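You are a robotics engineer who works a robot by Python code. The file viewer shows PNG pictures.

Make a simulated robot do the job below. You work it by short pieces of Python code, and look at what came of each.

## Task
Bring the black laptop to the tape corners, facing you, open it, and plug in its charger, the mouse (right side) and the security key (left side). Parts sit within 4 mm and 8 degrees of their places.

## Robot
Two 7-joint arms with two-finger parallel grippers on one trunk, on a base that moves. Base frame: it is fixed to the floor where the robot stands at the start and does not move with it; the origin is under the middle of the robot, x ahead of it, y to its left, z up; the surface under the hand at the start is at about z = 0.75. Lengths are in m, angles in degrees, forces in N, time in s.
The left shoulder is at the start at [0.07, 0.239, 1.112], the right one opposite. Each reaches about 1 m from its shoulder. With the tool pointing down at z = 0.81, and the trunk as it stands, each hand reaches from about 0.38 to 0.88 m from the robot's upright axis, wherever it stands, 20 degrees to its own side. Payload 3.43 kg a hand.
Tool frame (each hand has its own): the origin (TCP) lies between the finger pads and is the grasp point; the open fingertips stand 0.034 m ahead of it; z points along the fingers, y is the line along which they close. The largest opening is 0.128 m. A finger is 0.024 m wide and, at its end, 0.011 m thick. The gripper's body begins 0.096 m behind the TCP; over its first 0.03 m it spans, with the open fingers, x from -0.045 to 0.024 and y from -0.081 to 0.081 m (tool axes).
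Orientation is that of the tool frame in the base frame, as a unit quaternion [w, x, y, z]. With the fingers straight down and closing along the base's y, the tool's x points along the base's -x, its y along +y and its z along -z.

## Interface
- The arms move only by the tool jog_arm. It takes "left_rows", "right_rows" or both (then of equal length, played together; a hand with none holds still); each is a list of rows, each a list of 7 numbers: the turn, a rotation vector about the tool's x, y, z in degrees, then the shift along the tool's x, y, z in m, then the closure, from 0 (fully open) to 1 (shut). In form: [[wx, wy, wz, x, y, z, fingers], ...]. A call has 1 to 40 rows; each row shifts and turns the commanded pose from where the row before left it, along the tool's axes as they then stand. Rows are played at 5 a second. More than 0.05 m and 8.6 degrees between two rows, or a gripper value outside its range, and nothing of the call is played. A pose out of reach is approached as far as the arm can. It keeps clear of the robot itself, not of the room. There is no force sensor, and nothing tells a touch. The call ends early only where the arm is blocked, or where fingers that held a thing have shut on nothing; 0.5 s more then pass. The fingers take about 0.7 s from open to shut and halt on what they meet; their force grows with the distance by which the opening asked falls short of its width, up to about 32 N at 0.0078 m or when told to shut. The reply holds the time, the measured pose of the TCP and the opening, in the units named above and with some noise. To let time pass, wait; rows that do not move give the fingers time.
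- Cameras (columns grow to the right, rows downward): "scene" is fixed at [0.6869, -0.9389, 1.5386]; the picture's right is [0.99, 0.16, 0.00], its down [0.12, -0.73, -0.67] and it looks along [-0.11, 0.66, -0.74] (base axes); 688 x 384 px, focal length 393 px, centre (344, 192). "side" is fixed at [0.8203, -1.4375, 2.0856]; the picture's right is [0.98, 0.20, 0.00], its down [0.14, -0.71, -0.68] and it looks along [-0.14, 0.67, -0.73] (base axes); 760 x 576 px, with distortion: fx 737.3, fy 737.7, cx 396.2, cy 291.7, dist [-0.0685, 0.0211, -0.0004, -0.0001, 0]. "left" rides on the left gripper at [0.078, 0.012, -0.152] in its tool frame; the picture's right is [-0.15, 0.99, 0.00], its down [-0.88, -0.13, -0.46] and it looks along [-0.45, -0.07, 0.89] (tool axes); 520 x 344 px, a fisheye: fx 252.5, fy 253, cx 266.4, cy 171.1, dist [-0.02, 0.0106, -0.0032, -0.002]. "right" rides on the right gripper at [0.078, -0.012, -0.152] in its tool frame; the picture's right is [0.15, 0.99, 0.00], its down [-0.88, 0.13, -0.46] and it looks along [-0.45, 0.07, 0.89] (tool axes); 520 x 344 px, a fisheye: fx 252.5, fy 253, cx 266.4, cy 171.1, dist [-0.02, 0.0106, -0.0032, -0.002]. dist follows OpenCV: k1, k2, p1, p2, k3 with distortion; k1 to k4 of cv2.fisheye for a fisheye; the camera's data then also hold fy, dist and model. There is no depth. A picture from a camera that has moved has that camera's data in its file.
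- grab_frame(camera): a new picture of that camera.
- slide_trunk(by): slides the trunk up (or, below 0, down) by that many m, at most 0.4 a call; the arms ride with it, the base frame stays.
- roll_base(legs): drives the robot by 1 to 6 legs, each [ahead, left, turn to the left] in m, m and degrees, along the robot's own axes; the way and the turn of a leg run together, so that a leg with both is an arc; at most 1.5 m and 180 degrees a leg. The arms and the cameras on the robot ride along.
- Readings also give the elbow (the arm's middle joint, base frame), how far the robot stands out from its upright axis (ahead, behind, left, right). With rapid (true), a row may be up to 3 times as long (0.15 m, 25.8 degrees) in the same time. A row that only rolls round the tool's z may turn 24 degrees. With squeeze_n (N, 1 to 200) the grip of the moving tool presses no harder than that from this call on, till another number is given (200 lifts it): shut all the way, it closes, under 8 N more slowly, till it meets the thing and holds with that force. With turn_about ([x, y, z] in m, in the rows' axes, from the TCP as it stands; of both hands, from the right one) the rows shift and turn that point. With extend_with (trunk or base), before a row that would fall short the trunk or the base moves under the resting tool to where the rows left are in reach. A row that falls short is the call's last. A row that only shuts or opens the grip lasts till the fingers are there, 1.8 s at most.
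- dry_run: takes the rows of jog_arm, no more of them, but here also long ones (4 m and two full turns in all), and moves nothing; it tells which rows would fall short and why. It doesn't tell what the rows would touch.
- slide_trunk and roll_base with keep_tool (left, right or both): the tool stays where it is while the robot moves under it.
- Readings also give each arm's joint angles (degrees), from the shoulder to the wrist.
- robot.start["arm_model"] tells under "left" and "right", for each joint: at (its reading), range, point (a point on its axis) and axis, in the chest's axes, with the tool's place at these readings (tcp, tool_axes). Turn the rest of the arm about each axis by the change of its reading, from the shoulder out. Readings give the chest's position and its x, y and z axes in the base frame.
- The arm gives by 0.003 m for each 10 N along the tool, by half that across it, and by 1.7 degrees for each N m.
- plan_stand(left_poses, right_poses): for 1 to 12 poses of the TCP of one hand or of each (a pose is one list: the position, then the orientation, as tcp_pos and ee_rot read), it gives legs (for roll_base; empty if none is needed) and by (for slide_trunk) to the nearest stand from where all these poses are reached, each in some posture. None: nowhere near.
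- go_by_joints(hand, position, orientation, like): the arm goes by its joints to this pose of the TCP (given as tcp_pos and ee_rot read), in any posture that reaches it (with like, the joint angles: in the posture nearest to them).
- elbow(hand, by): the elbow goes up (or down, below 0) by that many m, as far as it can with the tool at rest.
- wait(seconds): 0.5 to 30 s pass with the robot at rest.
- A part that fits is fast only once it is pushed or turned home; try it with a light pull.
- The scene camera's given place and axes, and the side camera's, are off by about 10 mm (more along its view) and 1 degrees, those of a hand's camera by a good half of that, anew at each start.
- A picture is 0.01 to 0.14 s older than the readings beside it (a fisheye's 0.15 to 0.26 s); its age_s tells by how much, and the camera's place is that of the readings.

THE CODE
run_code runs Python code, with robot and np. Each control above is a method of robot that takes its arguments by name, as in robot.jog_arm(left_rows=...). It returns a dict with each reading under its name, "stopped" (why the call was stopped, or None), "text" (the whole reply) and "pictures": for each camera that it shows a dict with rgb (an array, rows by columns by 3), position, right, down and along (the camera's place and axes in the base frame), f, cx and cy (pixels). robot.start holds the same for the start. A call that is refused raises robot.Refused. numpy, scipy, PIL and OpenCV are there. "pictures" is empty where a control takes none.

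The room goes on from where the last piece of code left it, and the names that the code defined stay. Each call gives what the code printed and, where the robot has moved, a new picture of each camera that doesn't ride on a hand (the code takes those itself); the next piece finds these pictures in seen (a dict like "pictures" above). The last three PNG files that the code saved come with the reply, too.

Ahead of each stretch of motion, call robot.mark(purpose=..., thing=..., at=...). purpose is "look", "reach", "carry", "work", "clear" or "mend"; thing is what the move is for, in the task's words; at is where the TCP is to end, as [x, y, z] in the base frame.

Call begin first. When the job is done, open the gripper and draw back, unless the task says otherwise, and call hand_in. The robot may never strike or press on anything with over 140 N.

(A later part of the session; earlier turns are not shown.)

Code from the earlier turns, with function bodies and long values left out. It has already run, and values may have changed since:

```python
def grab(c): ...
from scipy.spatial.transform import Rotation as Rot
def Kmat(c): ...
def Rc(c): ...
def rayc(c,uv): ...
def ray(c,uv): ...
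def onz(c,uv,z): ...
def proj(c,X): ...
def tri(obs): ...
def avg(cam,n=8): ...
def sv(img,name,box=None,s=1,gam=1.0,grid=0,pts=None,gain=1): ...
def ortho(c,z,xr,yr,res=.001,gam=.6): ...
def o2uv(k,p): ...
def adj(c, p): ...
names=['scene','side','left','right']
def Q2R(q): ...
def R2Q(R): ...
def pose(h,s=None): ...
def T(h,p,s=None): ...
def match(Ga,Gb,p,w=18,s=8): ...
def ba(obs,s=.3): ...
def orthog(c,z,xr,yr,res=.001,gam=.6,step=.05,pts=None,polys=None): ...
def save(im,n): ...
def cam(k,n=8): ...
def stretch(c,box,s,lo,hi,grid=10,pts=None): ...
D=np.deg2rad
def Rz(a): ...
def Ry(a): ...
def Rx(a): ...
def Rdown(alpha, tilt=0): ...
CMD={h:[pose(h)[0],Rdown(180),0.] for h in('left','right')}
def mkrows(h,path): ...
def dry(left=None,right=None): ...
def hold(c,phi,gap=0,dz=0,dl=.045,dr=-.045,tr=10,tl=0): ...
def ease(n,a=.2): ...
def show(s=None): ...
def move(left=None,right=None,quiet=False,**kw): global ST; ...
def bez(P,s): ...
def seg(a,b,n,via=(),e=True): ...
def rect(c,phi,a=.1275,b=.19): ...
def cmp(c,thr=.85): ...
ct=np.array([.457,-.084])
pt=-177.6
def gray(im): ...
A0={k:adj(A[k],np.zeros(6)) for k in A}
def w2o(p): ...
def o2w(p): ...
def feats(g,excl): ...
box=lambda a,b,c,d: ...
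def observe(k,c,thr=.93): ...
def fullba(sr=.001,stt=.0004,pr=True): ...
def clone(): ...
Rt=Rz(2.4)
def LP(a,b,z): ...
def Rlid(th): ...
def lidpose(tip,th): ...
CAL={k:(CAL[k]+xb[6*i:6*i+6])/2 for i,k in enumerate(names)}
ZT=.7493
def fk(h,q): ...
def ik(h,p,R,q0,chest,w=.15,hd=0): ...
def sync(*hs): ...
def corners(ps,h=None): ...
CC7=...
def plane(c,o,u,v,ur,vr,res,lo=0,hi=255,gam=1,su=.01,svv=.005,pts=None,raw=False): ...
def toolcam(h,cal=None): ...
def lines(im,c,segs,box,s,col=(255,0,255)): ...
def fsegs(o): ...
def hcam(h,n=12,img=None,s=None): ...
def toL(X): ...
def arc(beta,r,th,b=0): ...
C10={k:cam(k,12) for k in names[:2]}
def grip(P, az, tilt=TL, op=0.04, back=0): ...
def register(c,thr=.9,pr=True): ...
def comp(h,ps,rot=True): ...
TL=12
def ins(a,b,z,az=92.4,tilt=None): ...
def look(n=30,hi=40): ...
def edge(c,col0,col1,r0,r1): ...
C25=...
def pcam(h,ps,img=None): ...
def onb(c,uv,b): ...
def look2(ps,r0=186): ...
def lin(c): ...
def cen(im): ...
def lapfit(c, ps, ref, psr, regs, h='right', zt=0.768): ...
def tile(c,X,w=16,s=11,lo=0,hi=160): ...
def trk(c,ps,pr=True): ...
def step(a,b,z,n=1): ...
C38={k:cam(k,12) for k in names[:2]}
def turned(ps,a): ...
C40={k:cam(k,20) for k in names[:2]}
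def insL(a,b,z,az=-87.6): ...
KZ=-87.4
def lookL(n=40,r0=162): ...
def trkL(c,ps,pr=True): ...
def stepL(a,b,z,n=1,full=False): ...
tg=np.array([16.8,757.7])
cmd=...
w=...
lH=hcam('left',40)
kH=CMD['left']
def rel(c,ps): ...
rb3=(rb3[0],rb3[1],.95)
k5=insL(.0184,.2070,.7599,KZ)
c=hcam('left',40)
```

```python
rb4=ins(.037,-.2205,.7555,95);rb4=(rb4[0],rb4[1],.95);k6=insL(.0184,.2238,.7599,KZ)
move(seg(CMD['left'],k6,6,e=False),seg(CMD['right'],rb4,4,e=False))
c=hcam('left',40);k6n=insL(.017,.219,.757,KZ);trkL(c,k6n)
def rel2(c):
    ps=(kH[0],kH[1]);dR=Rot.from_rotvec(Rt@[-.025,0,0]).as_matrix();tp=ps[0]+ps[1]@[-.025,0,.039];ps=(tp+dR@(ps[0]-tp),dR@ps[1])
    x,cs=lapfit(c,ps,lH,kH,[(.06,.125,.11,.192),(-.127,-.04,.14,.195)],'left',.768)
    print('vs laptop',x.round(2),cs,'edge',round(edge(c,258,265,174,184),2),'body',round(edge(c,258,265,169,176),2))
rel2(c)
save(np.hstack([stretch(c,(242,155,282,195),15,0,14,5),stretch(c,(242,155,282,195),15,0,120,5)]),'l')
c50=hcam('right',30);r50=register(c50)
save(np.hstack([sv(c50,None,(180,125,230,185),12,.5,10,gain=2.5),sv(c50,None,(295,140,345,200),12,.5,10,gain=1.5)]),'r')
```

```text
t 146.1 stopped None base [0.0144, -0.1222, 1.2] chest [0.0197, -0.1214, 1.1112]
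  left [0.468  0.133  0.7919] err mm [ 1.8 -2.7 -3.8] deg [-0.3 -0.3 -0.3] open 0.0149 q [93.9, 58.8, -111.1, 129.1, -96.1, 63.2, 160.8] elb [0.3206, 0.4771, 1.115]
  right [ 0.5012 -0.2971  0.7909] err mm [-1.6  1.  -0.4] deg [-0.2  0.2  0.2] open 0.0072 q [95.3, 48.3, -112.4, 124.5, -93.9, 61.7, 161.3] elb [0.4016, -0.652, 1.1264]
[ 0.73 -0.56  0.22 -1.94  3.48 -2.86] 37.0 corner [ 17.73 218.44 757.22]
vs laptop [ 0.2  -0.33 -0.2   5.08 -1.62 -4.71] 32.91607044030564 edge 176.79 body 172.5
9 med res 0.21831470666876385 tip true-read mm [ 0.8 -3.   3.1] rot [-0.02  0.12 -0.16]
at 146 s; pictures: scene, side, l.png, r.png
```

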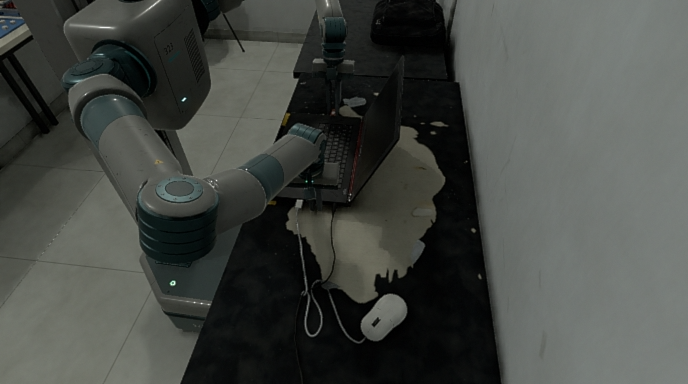

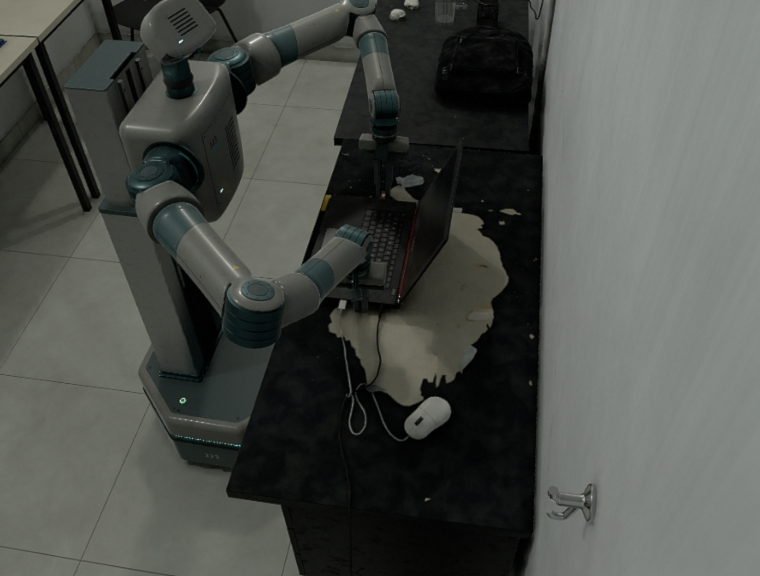

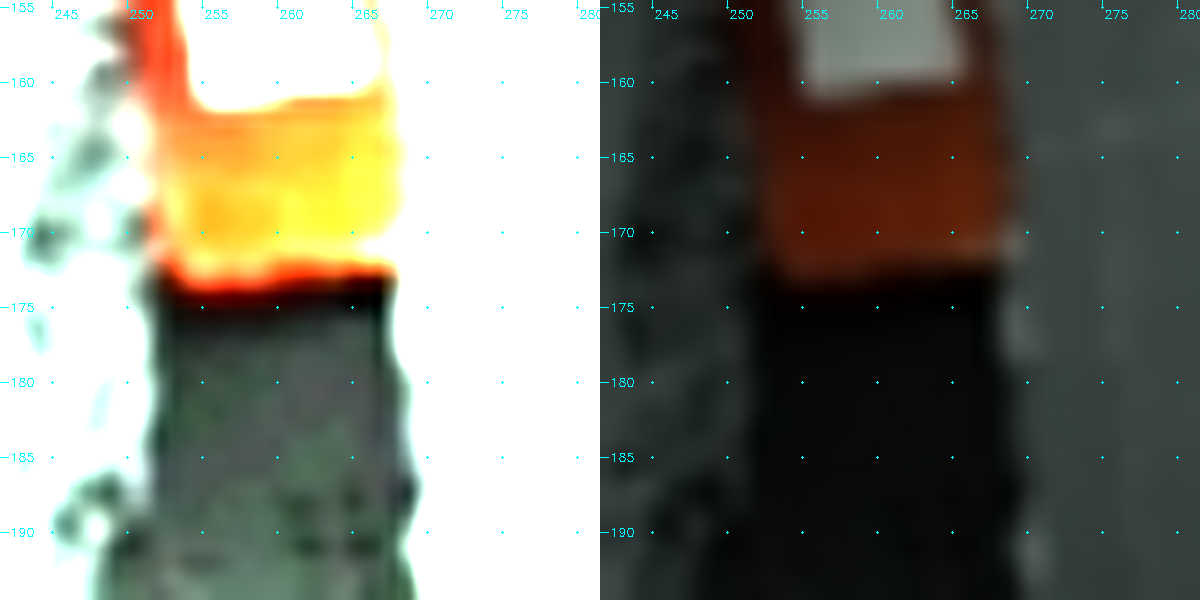

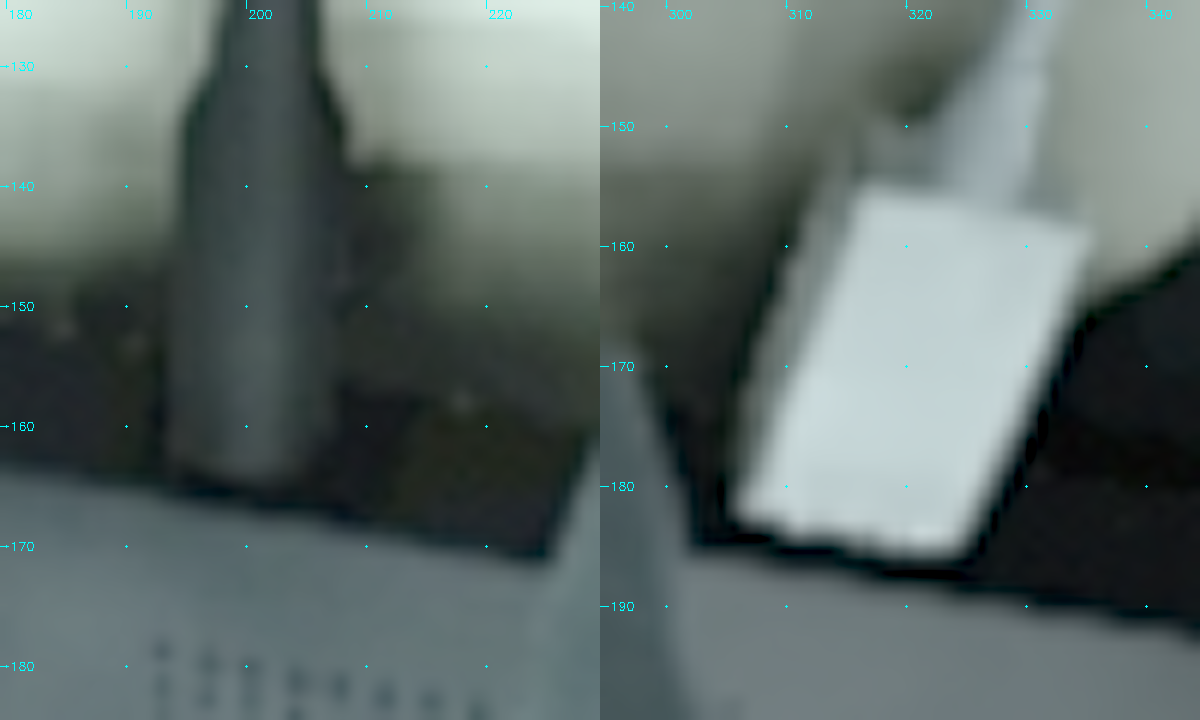

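```python
n0=insL(.0184,.2193,.7597,KZ)
le=(np.array([.43,.25,.90]),Rdown(92.6,-TL),0.);re=(np.array([.47,-.42,.90]),Rdown(-85,-TL),0.)
robot.mark(purpose='clear',thing='security key',at=le[0].tolist())
move([n0,(n0[0],n0[1],.7)],quiet=True)
Lp=seg(CMD['left'],le,10,via=[n0[0]+[0,.015,.07]]);Rp=seg(CMD['right'],re,10,via=[CMD['right'][0]+[0,-.015,.08]])
Rp=[(p,R,float(np.interp(i,[2,8],[.95,0]))) for i,(p,R,g) in enumerate(Rp)]
r=dry(Lp,Rp)
if 'every row' in r['text']: move(Lp,Rp)
lE=hcam('left',24);rE=hcam('right',24);rlE=register(lE);rrE=register(rE);CE={k:cam(k,20) for k in names[:2]}
save(np.vstack([sv(lE,None,None,2,.5),sv(rE,None,None,2,.5)]),'l')
oo=[orthog(CE[k],.768,(.28,.65),(-.34,.18),.0007,polys=[rect(ct,pt)]) for k in names[:2]]
o2=[orthog(CE[k],ZT,(.28,.42),(-.34,.18),.0007,polys=[rect(ct,pt)]) for k in names[:2]]
o3=[orthog(adj(A0[k],CAL[k]),ZT,(.28,.42),(-.34,.18),.0007,polys=[rect(ct,pt)]) for k in names[:2]]
save(np.vstack([np.hstack(oo),np.hstack(o2),np.hstack(o3)]),'s')
bx=(270,120,490,450);im=sv(CE['side'],None,bx,3.5,.55)
for be in(112,): lines(im,CE['side'],[(LP(.122,-.19,.771),LP(.122-.25*np.cos(D(be)),-.19,.771+.25*np.sin(D(be))))],bx,3.5)
save(im,'r')
```

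```text
every row is in reach
t 150.2 stopped None base [0.0143, -0.1221, 1.2] chest [0.0185, -0.1202, 1.1094]
  left [0.4321 0.2522 0.8988] err mm [ 2.1  2.2 -1.2] deg [-0.3 -0.3 -0.3] open 0.1279 q [106.8, 78.6, -105.3, 130.2, -79.6, 78.9, 141.4] elb [0.1848, 0.5379, 1.1371]
  right [ 0.4689 -0.419   0.9016] err mm [-1.1  1.   1.6] deg [-0.2  0.3  0.1] open 0.1282 q [108.1, 69.0, -107.8, 129.0, -78.4, 75.7, 143.9] elb [0.2758, -0.7414, 1.1559]
21 med res 0.17534428328669094 tip true-read mm [ 1.  -1.7  0. ] rot [-0.05  0.07 -0.04]
18 med res 0.12379980330240414 tip true-read mm [-1.8 -0.9  0.6] rot [ 0.11  0.08 -0.13]
at 150 s; pictures: scene, side, l.png, s.png, r.png
```

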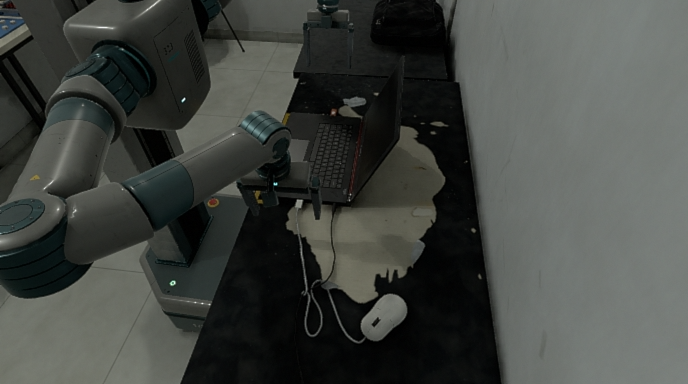

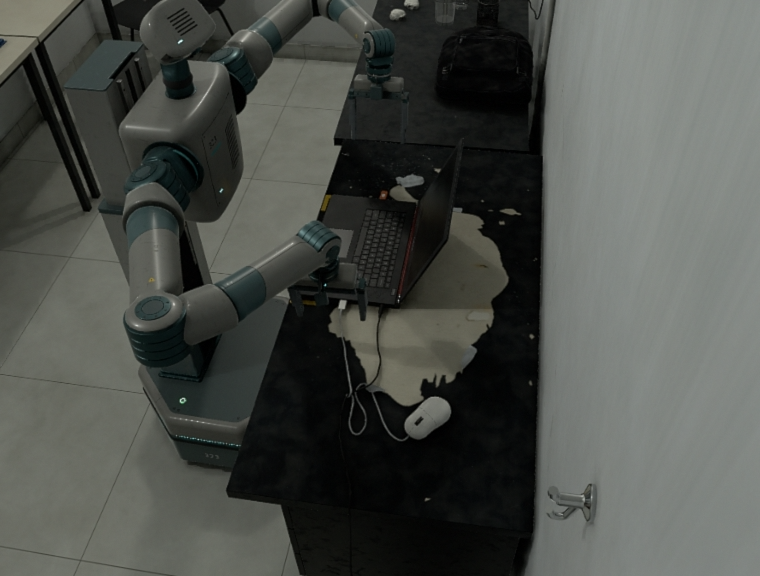

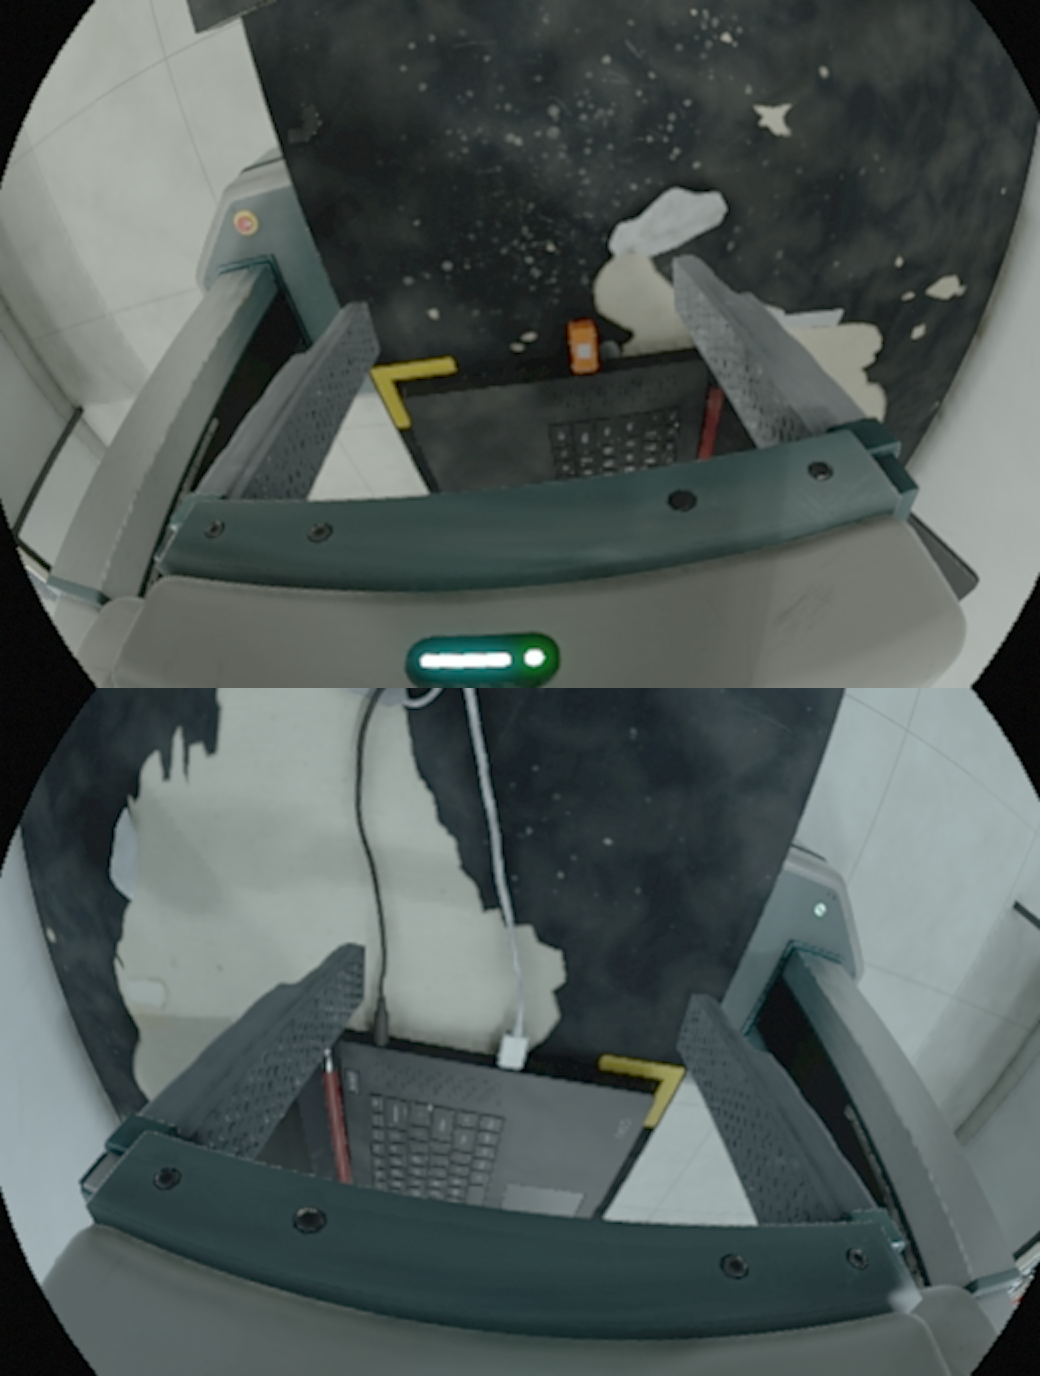

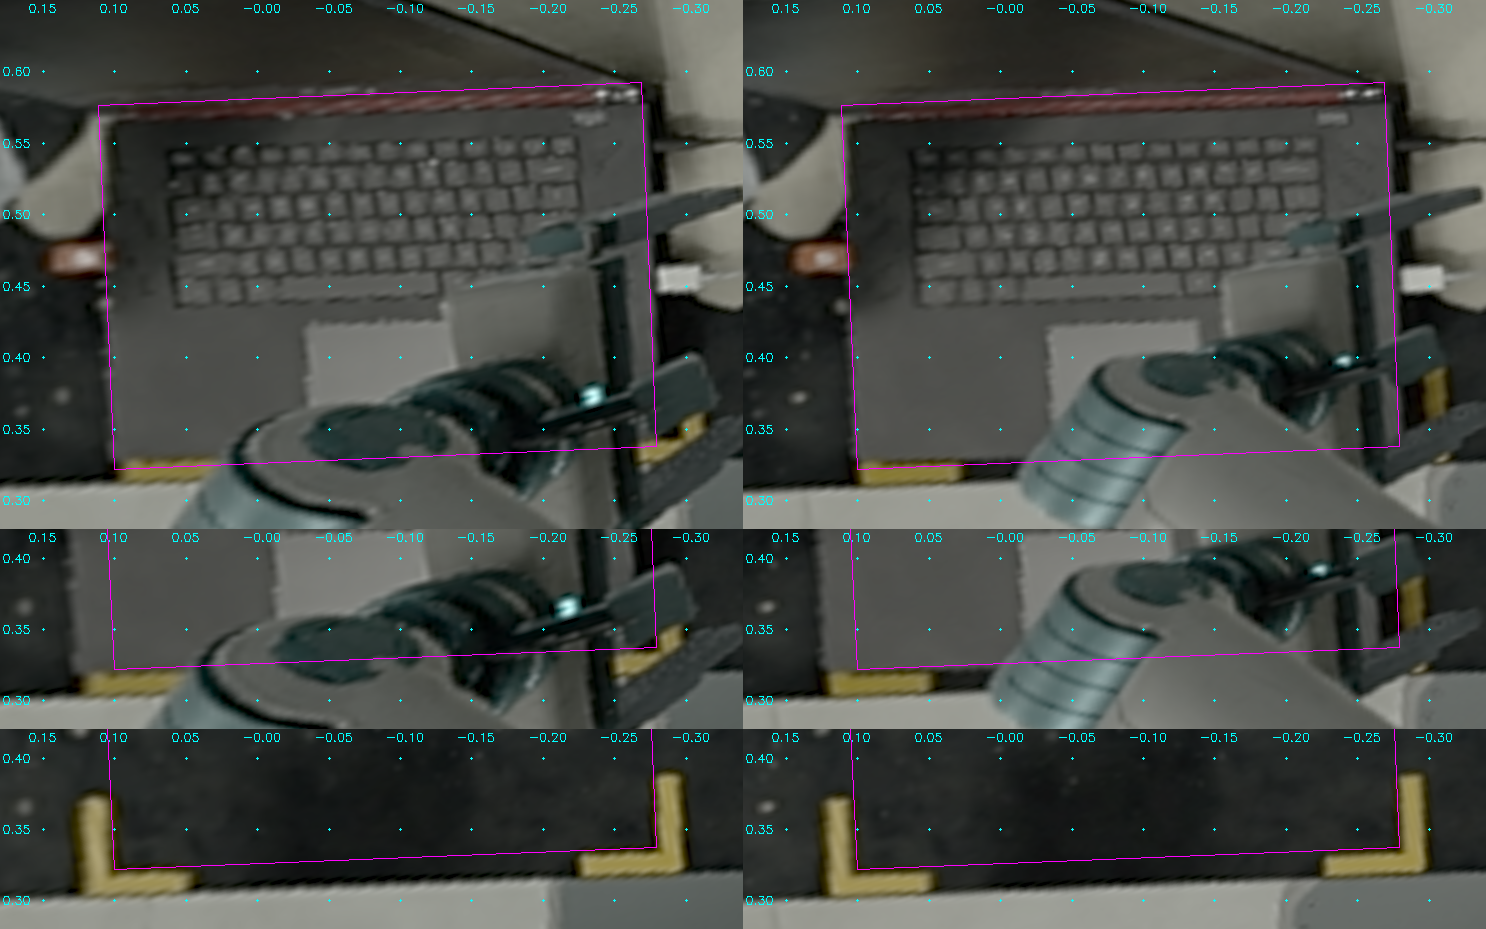

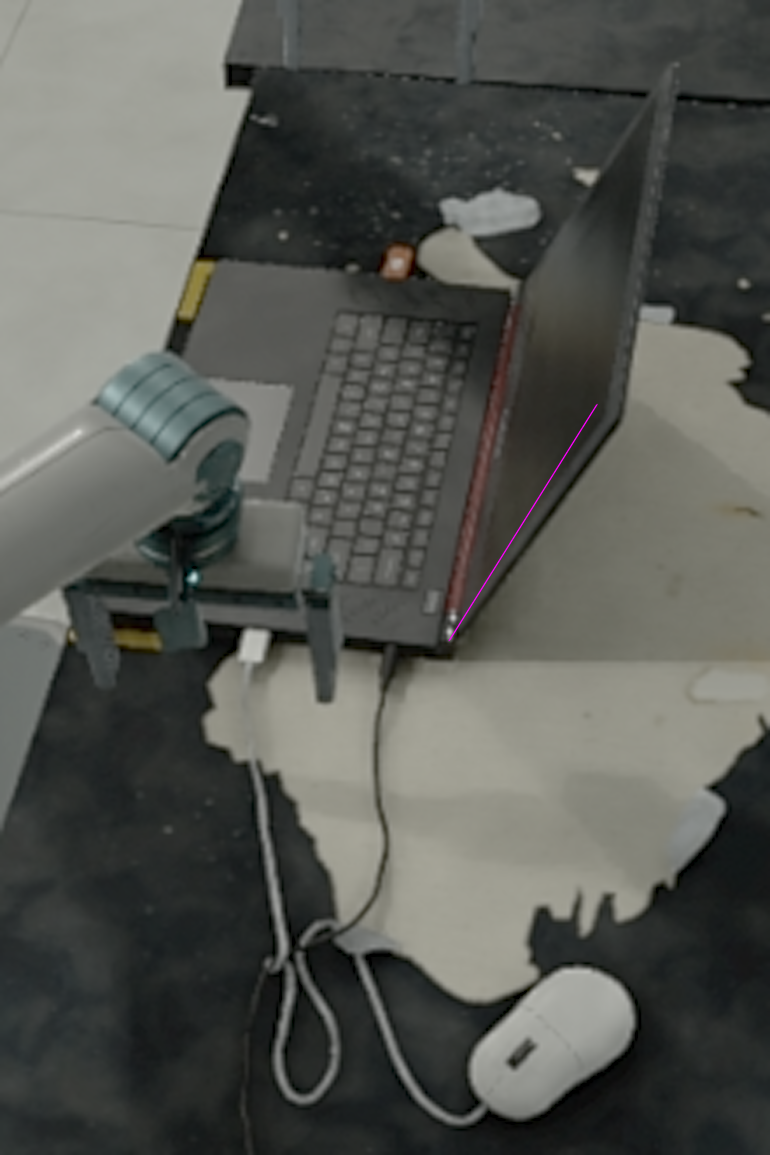

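```python
def lv(c,z,b0,b1,hi): return plane(c,LP(0,0,z),-Rt[:,1],Rt[:,0],(b0,b1),(-.155,-.065),.0002,0,hi,.6,.01,.01,pts=[(np.sign(b0)*.19,-.1275),(np.sign(b0)*.19,-.09),(np.sign(b0)*.16,-.1275)])[:450,:400]
save(np.vstack([np.hstack([lv(rlE,z,-.22,-.14,hi),lv(rrE,z,.14,.22,hi)]) for z,hi in((ZT,160),(.768,50))]),'s')
def lidang(c):
    from scipy.ndimage import map_coordinates
    g=c['rgb'].mean(2);B=np.arange(105,128,.1);v=[]
    for be in B:
        uv=proj(c,[LP(.122-r*np.cos(D(be))+.005*np.sin(D(be)),-.19,.771+r*np.sin(D(be))+.005*np.cos(D(be))) for r in np.linspace(.12,.23,20)]);v.append(map_coordinates(g,[uv[:,1],uv[:,0]],order=1).mean())
    return round(B[np.argmax(np.gradient(v))],1)
print([lidang(C['side']) for C in(C10,C25,C38,C40,CE)],'at t=50,87,114,120,150')
```

```text
[np.float64(113.3), np.float64(114.1), np.float64(114.8), np.float64(114.8), np.float64(115.6)] at t=50,87,114,120,150
at 150 s; pictures: s.png
```

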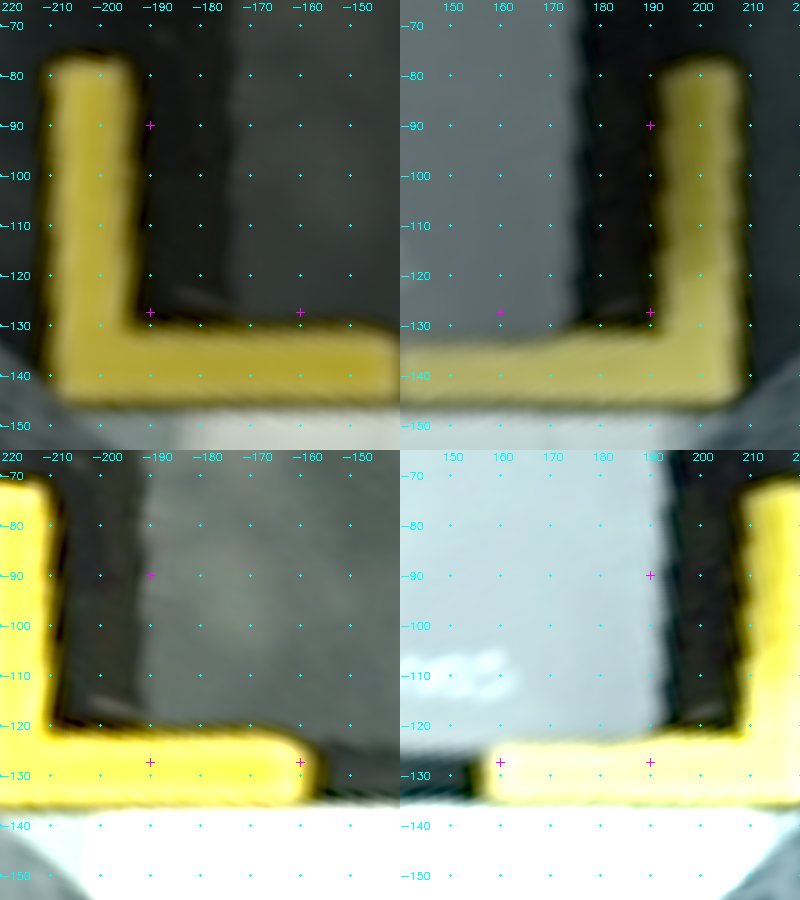

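```python
def prof(c,z,axis,rng,oth):
    if axis=='a': im,us,vs=plane(c,LP(0,0,z),Rt[:,0],Rt[:,1],rng,oth,.0002,raw=True)
    else: im,us,vs=plane(c,LP(0,0,z),Rt[:,1],Rt[:,0],rng,oth,.0002,raw=True)
    return us*1e3,im[...,:2].mean((0,2))
def band(u,v):
    h=(np.percentile(v,85)+v.min())/2;i=np.where(v>h)[0];return round(u[i[0]],1),round(u[i[-1]],1)
def stepat(u,v):
    d=np.abs(np.gradient(v));i=d.argmax();m=slice(max(0,i-8),i+9);return round((u[m]*d[m]).sum()/d[m].sum(),1)
def measure(cl,cr,zt=.7673):
    for n,c,s in(('L',cl,1),('R',cr,-1)):
        rr=lambda a,b:tuple(sorted((s*a,s*b)))
        print(n,'side tape',band(*prof(c,ZT,'b',rr(.186,.218),(-.12,-.09))),'laptop side',stepat(*prof(c,zt,'b',rr(.183,.2),(-.10,-.05))),
          '| front tape inner',stepat(*prof(c,ZT,'a',(-.138,-.125),rr(.18,.189))),'outer',stepat(*prof(c,ZT,'a',(-.1475,-.14),rr(.18,.2))),'tape end',stepat(*prof(c,ZT,'a',(-.085,-.065),rr(.197,.205))),
          'laptop front',stepat(*prof(c,zt,'a',(-.130,-.118),rr(.135,.152))))
measure(rlE,rrE)
for k in('side','scene'):
    c=C40[k];print(k,'front tape L',band(*prof(adj(A0[k],CAL[k]),ZT,'a',(-.1475,-.12),(.15,.18))),'laptop front',stepat(*prof(c,.7673,'a',(-.131,-.117),(.06,.11))),stepat(*prof(c,.7673,'a',(-.131,-.117),(-.14,-.08))),'now',stepat(*prof(CE[k],.7673,'a',(-.131,-.117),(.085,.11))),'lid front (closed)',stepat(*prof(CC7[k],.775,'a',(-.132,-.117),(-.1,.1))),'pad',band(*prof(c,.7675,'b',(-.07,.07),(-.09,-.05))))
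```

```text
L side tape (np.float64(195.4), np.float64(208.8)) laptop side 190.4 | front tape inner -131.3 outer -144.5 tape end -77.7 laptop front -124.2
R side tape (np.float64(-207.0), np.float64(-194.0)) laptop side -191.6 | front tape inner -132.4 outer -144.7 tape end -77.9 laptop front -125.6
side front tape L (np.float64(-147.5), np.float64(-131.7)) laptop front -124.4 -126.8 now -123.8 lid front (closed) -127.4 pad (np.float64(-52.6), np.float64(40.8))
scene front tape L (np.float64(-147.5), np.float64(-130.9)) laptop front -124.8 -125.4 now -120.5 lid front (closed) -127.8 pad (np.float64(-52.8), np.float64(38.4))
at 150 s; pictures: none, as the robot has not moved
```

```python
show()
```

```text
t 150.2 stopped None base [0.0143, -0.1221, 1.2] chest [0.0185, -0.1202, 1.1094]
  left [0.4321 0.2522 0.8988] err mm [ 2.1  2.2 -1.2] deg [-0.3 -0.3 -0.3] open 0.1279 q [106.8, 78.6, -105.3, 130.2, -79.6, 78.9, 141.4] elb [0.1848, 0.5379, 1.1371]
  right [ 0.4689 -0.419   0.9016] err mm [-1.1  1.   1.6] deg [-0.2  0.3  0.1] open 0.1282 q [108.1, 69.0, -107.8, 129.0, -78.4, 75.7, 143.9] elb [0.2758, -0.7414, 1.1559]
at 150 s; pictures: none, as the robot has not moved
```

```python
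cl=register(hcam('left',24));cr=register(hcam('right',24))
measure(cl,cr)
sc=cam('scene',8);sd=cam('side',8)
a=sv(cl,None,s=2,gam=.7);b=sv(cr,None,s=2,gam=.7)
save(np.vstack([a,b]),'hands')
sv(sc,'scene',s=2,gam=.8)
ol=orthog(cl,ZT,(.28,.45),(.03,.2),res=.00025);orr=orthog(cr,ZT,(.29,.46),(-.36,-.19),res=.00025)
save(np.hstack([ol[:679],orr[:679]]),'orth')
```

```text
21 med res 0.17092955316806524 tip true-read mm [ 1.  -1.7 -0. ] rot [-0.05  0.07 -0.04]
18 med res 0.12040210189902467 tip true-read mm [-1.8 -0.9  0.6] rot [ 0.11  0.08 -0.13]
L side tape (np.float64(195.4), np.float64(208.8)) laptop side 190.4 | front tape inner -131.4 outer -144.5 tape end -77.8 laptop front -124.2
R side tape (np.float64(-207.0), np.float64(-193.8)) laptop side -191.6 | front tape inner -132.4 outer -144.7 tape end -77.9 laptop front -125.6
at 150 s; pictures: hands.png, scene.png, orth.png
```

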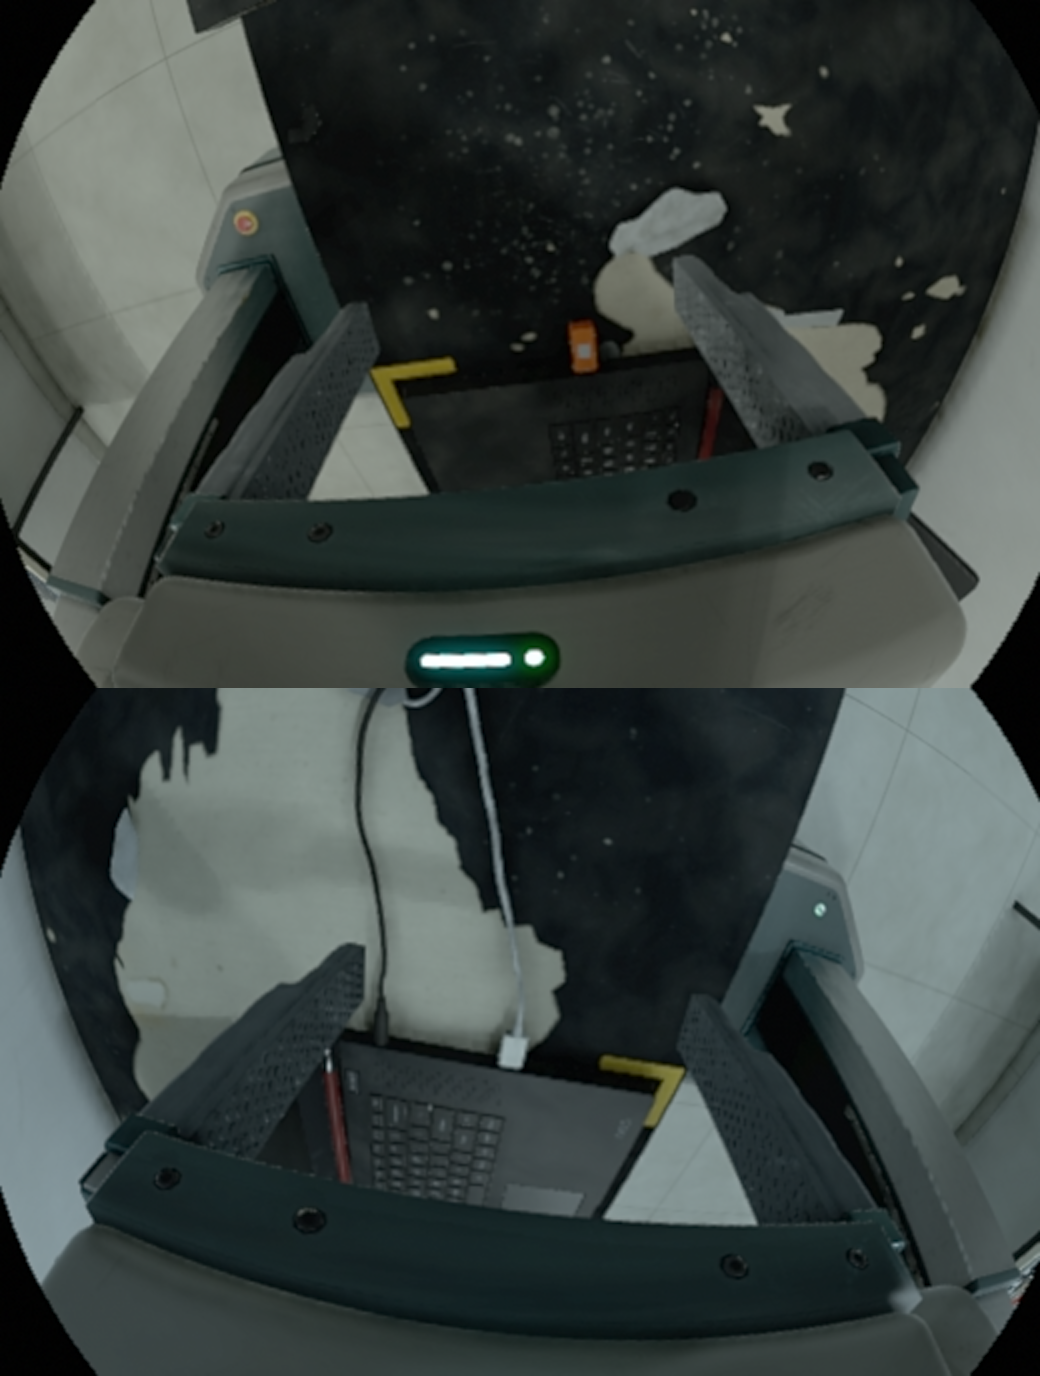

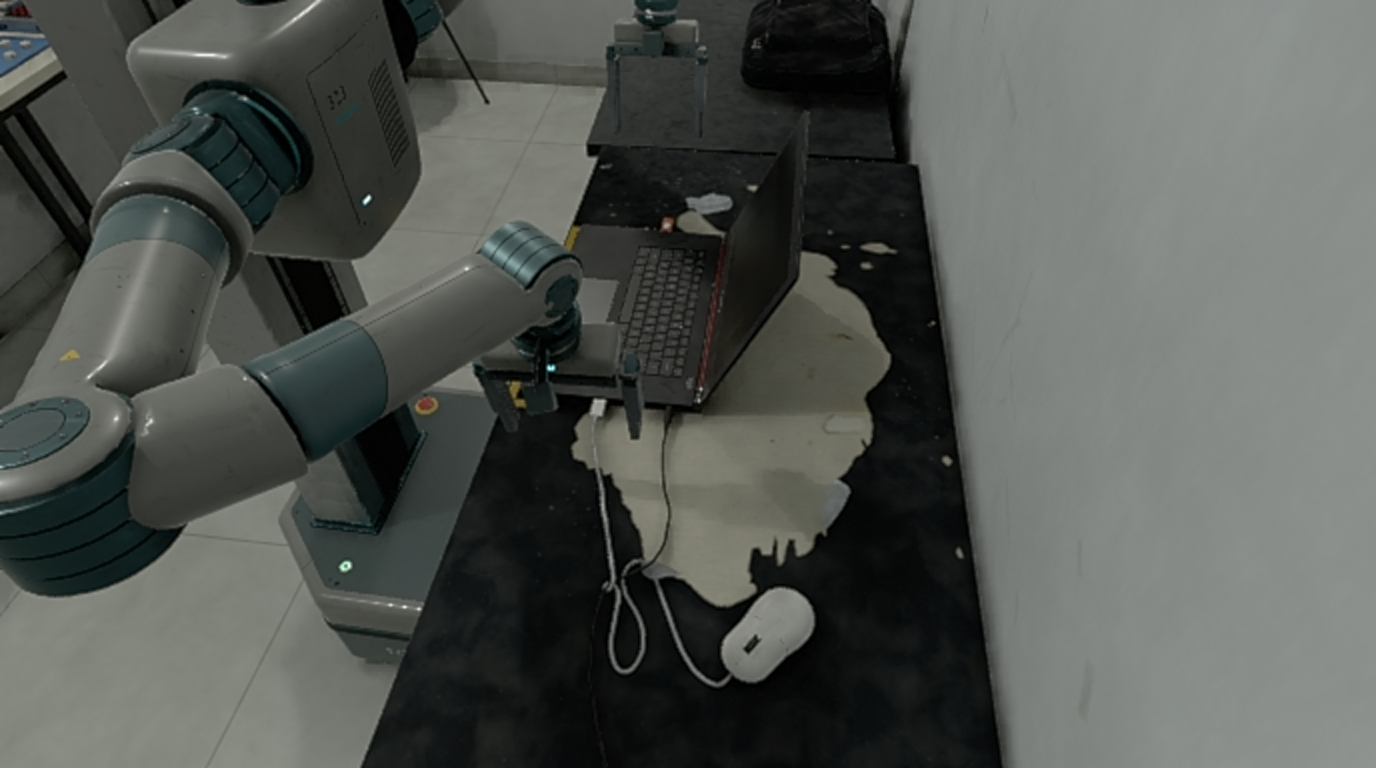

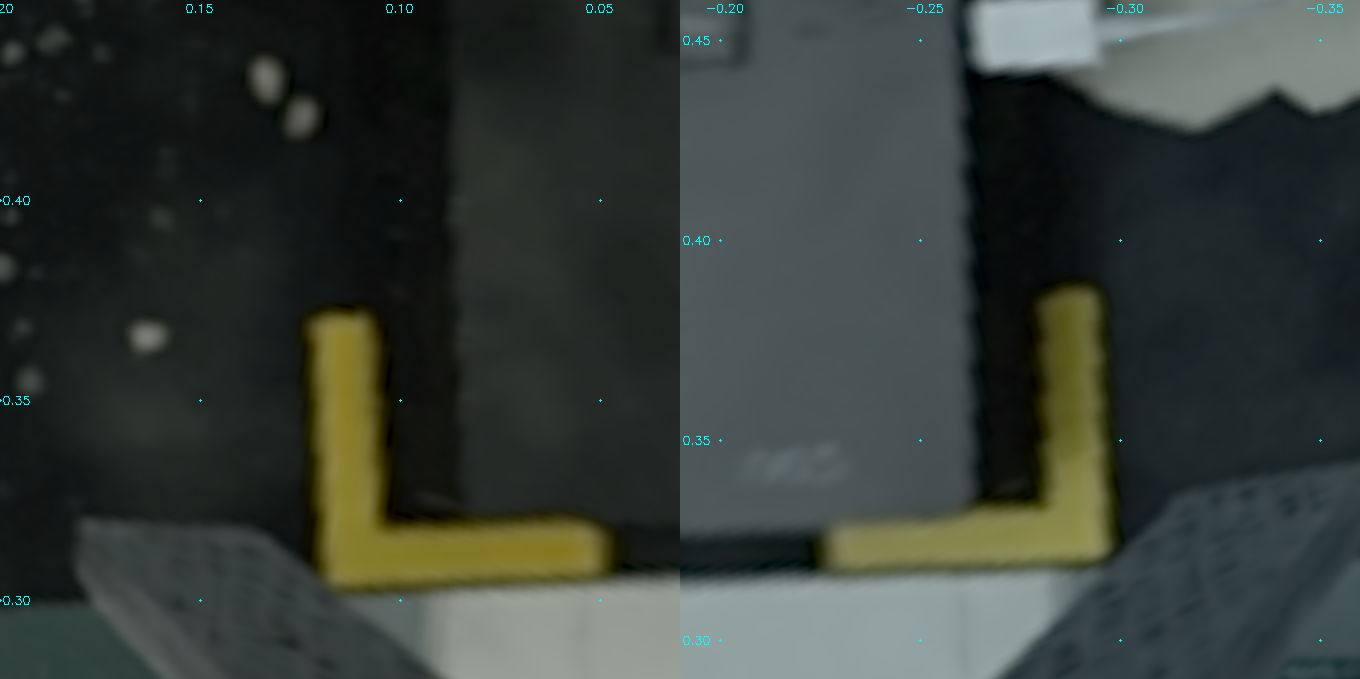

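```python
def oR(a,b,z): p,R,_=ins(a,b,z,92.4);return (p,R,0.)
def oL(a,b,z): p,R,_=insL(a,b,z,-87.6);return (p,R,0.)
for nm,q in(('R',oR(.034,-.216,.7555)),('L',oL(.03,.212,.757))):
    p,R,_=q
    print(nm,np.round(p,4),np.round(R,2).tolist())
    for sx in(-1,1):
        for sy in(-1,1): print('  ',sx,sy,np.round(toL(p+R@[sx*.012,sy*.064,.034]),4))
print(np.round(CMD['left'][1],2).tolist(),np.round(CMD['right'][1],2).tolist(),CMD['left'][2],CMD['right'][2])
r1=oR(.034,-.223,.775);l1=oL(.03,.219,.7765)
PL=seg(tuple(CMD['left']),l1,8);PR=seg(tuple(CMD['right']),r1,8)
dry(PL+seg(l1,oL(.03,.207,.757),5),PR+seg(r1,oR(.034,-.21,.7555),5))
def tips(q):
    p,R,_=q
    return [p+R@[sx*.012,sy*yy,.034] for sx in(-1,1) for sy in(-1,1) for yy in(.064,.075)]
a=sv(cl,None,box=(160,120,400,240),s=5,gam=.6,pts=proj(cl,np.array(tips(oL(.03,.214,.757)))))
b=sv(cr,None,box=(130,130,370,250),s=5,gam=.6,pts=proj(cr,np.array(tips(oR(.034,-.216,.7555)))))
save(np.vstack([a,b]),'hands')
```

```text
R [ 0.4998 -0.2937  0.7913] [[0.04, -1.0, -0.01], [-0.98, -0.04, 0.21], [-0.21, 0.0, -0.98]]
   -1 -1 [ 0.098  -0.1925  0.7605]
   -1 1 [-0.03   -0.1925  0.7605]
   1 -1 [ 0.098  -0.216   0.7555]
   1 1 [-0.03   -0.216   0.7555]
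L [0.4783 0.1244 0.7928] [[-0.04, 1.0, 0.01], [0.98, 0.04, -0.21], [-0.21, 0.0, -0.98]]
   -1 -1 [-0.034   0.1885  0.762 ]
   -1 1 [0.094  0.1885 0.762 ]
   1 -1 [-0.034  0.212  0.757]
   1 1 [0.094 0.212 0.757]
[[-0.04, 1.0, 0.01], [0.98, 0.05, -0.21], [-0.21, 0.0, -0.98]] [[0.09, -1.0, -0.02], [-0.97, -0.09, 0.21], [-0.21, -0.0, -0.98]] 0.0 0.0
every row is in reach
at 150 s; pictures: scene, side, hands.png
```

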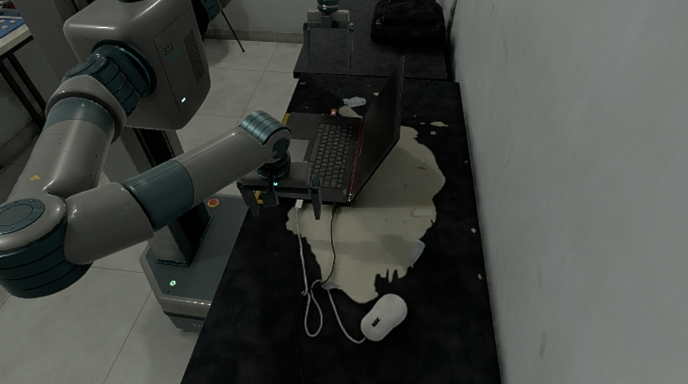

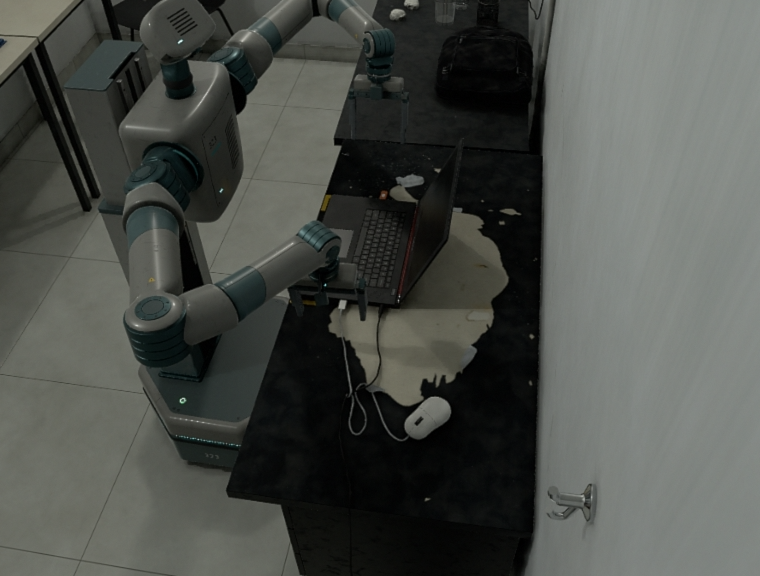

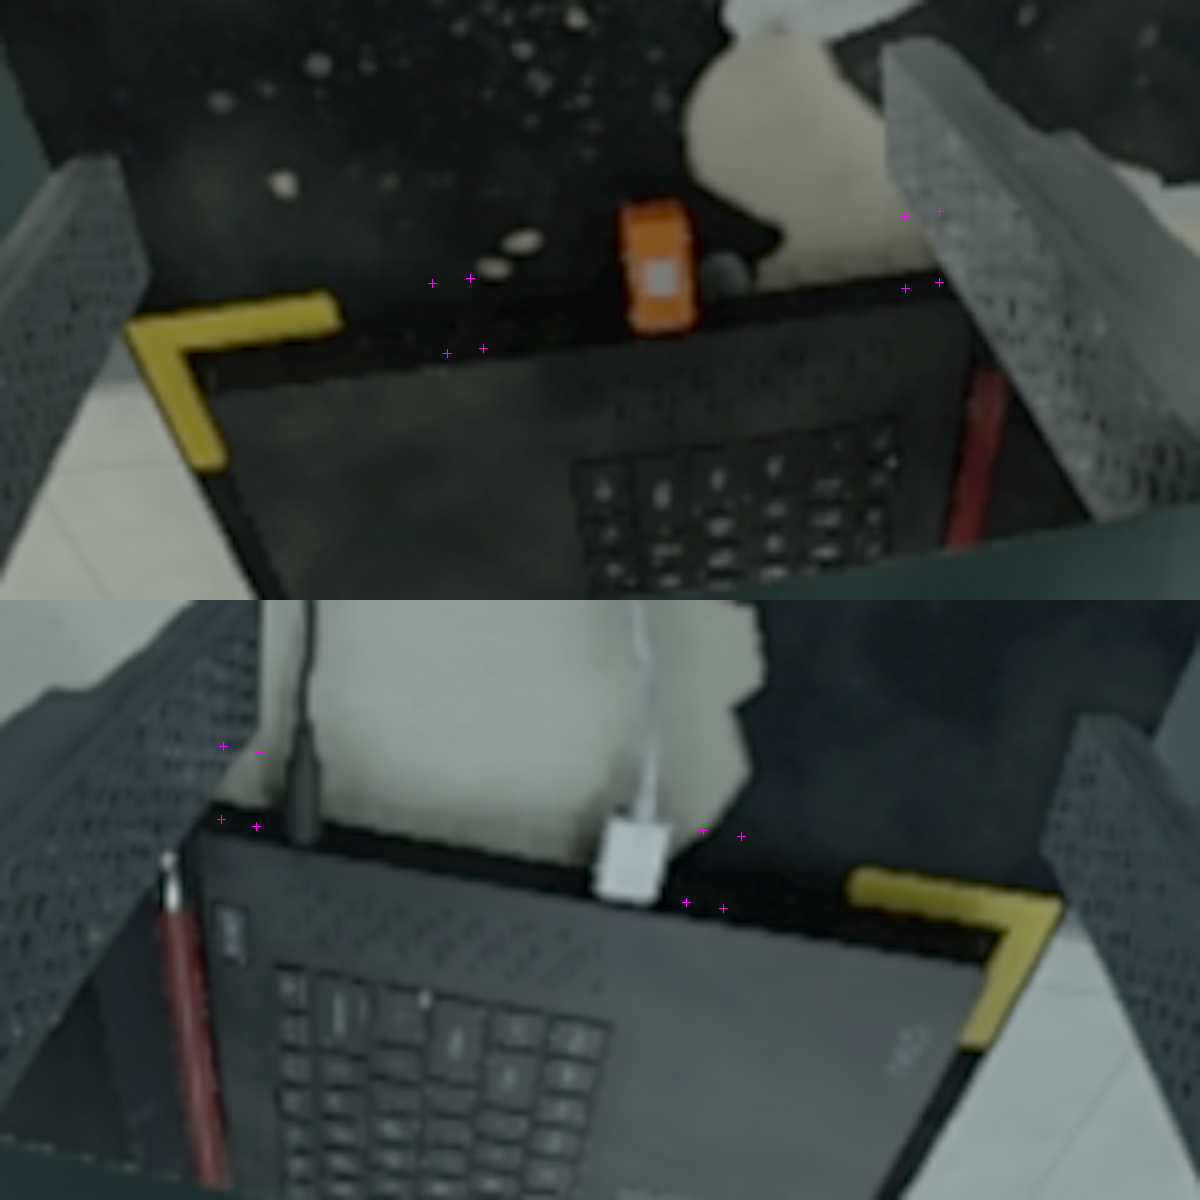

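```python
cl0,cr0=cl,cr
aR,aL=.036,.022
r1=oR(aR,-.223,.771);l1=oL(aL,.219,.7725)
robot.mark(purpose='reach',thing='black laptop',at=list(map(float,oR(aR,-.211,.7555)[0])))
move(left=seg(tuple(CMD['left']),l1,7),right=seg(tuple(CMD['right']),r1,7))
cl=register(hcam('left',8));cr=register(hcam('right',8))
def tipsm(h):
    p,R=pose(h);return tips((p,R,0))
a=sv(cl,None,box=(40,80,480,260),s=3,gam=.6,pts=proj(cl,np.array(tips(oL(aL,.214,.757)))))
b=sv(cr,None,box=(40,80,480,260),s=3,gam=.6,pts=proj(cr,np.array(tips(oR(aR,-.216,.7555)))))
save(np.vstack([a,b]),'hands')
for h in('left','right'): print(h,[np.round(toL(t)*1e3,1).tolist() for t in tipsm(h)[:4]])
```

```text
t 152.1 stopped None base [0.0143, -0.1221, 1.2] chest [0.0186, -0.1193, 1.1119]
  left [0.471  0.1313 0.8058] err mm [ 1.   0.2 -2.5] deg [-0.1 -0.3 -0.1] open 0.1279 q [96.5, 58.1, -111.8, 129.1, -94.1, 63.6, 161.1] elb [0.3265, 0.4748, 1.1297]
  right [ 0.5034 -0.2995  0.8064] err mm [ 1.3  1.1 -0.4] deg [-0.1  0.2  0.1] open 0.1282 q [97.1, 49.2, -112.0, 125.3, -92.4, 62.3, 163.6] elb [0.4001, -0.657, 1.1372]
15 med res 0.4586324052899684 tip true-read mm [ 1.5  0.3 -0.4] rot [0.03 0.26 0.49]
7 med res 0.2694354997136159 tip true-read mm [-1.4 -4.5  2.3] rot [-0.06  0.3  -0.78]
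left [[-40.8, 195.8, 774.7], [-51.8, 195.8, 774.6], [87.1, 195.6, 775.4], [98.1, 195.6, 775.5]]
right [[101.2, -198.4, 775.3], [112.2, -198.4, 775.3], [-26.8, -198.6, 775.9], [-37.8, -198.6, 775.9]]
at 152 s; pictures: scene, side, hands.png
```

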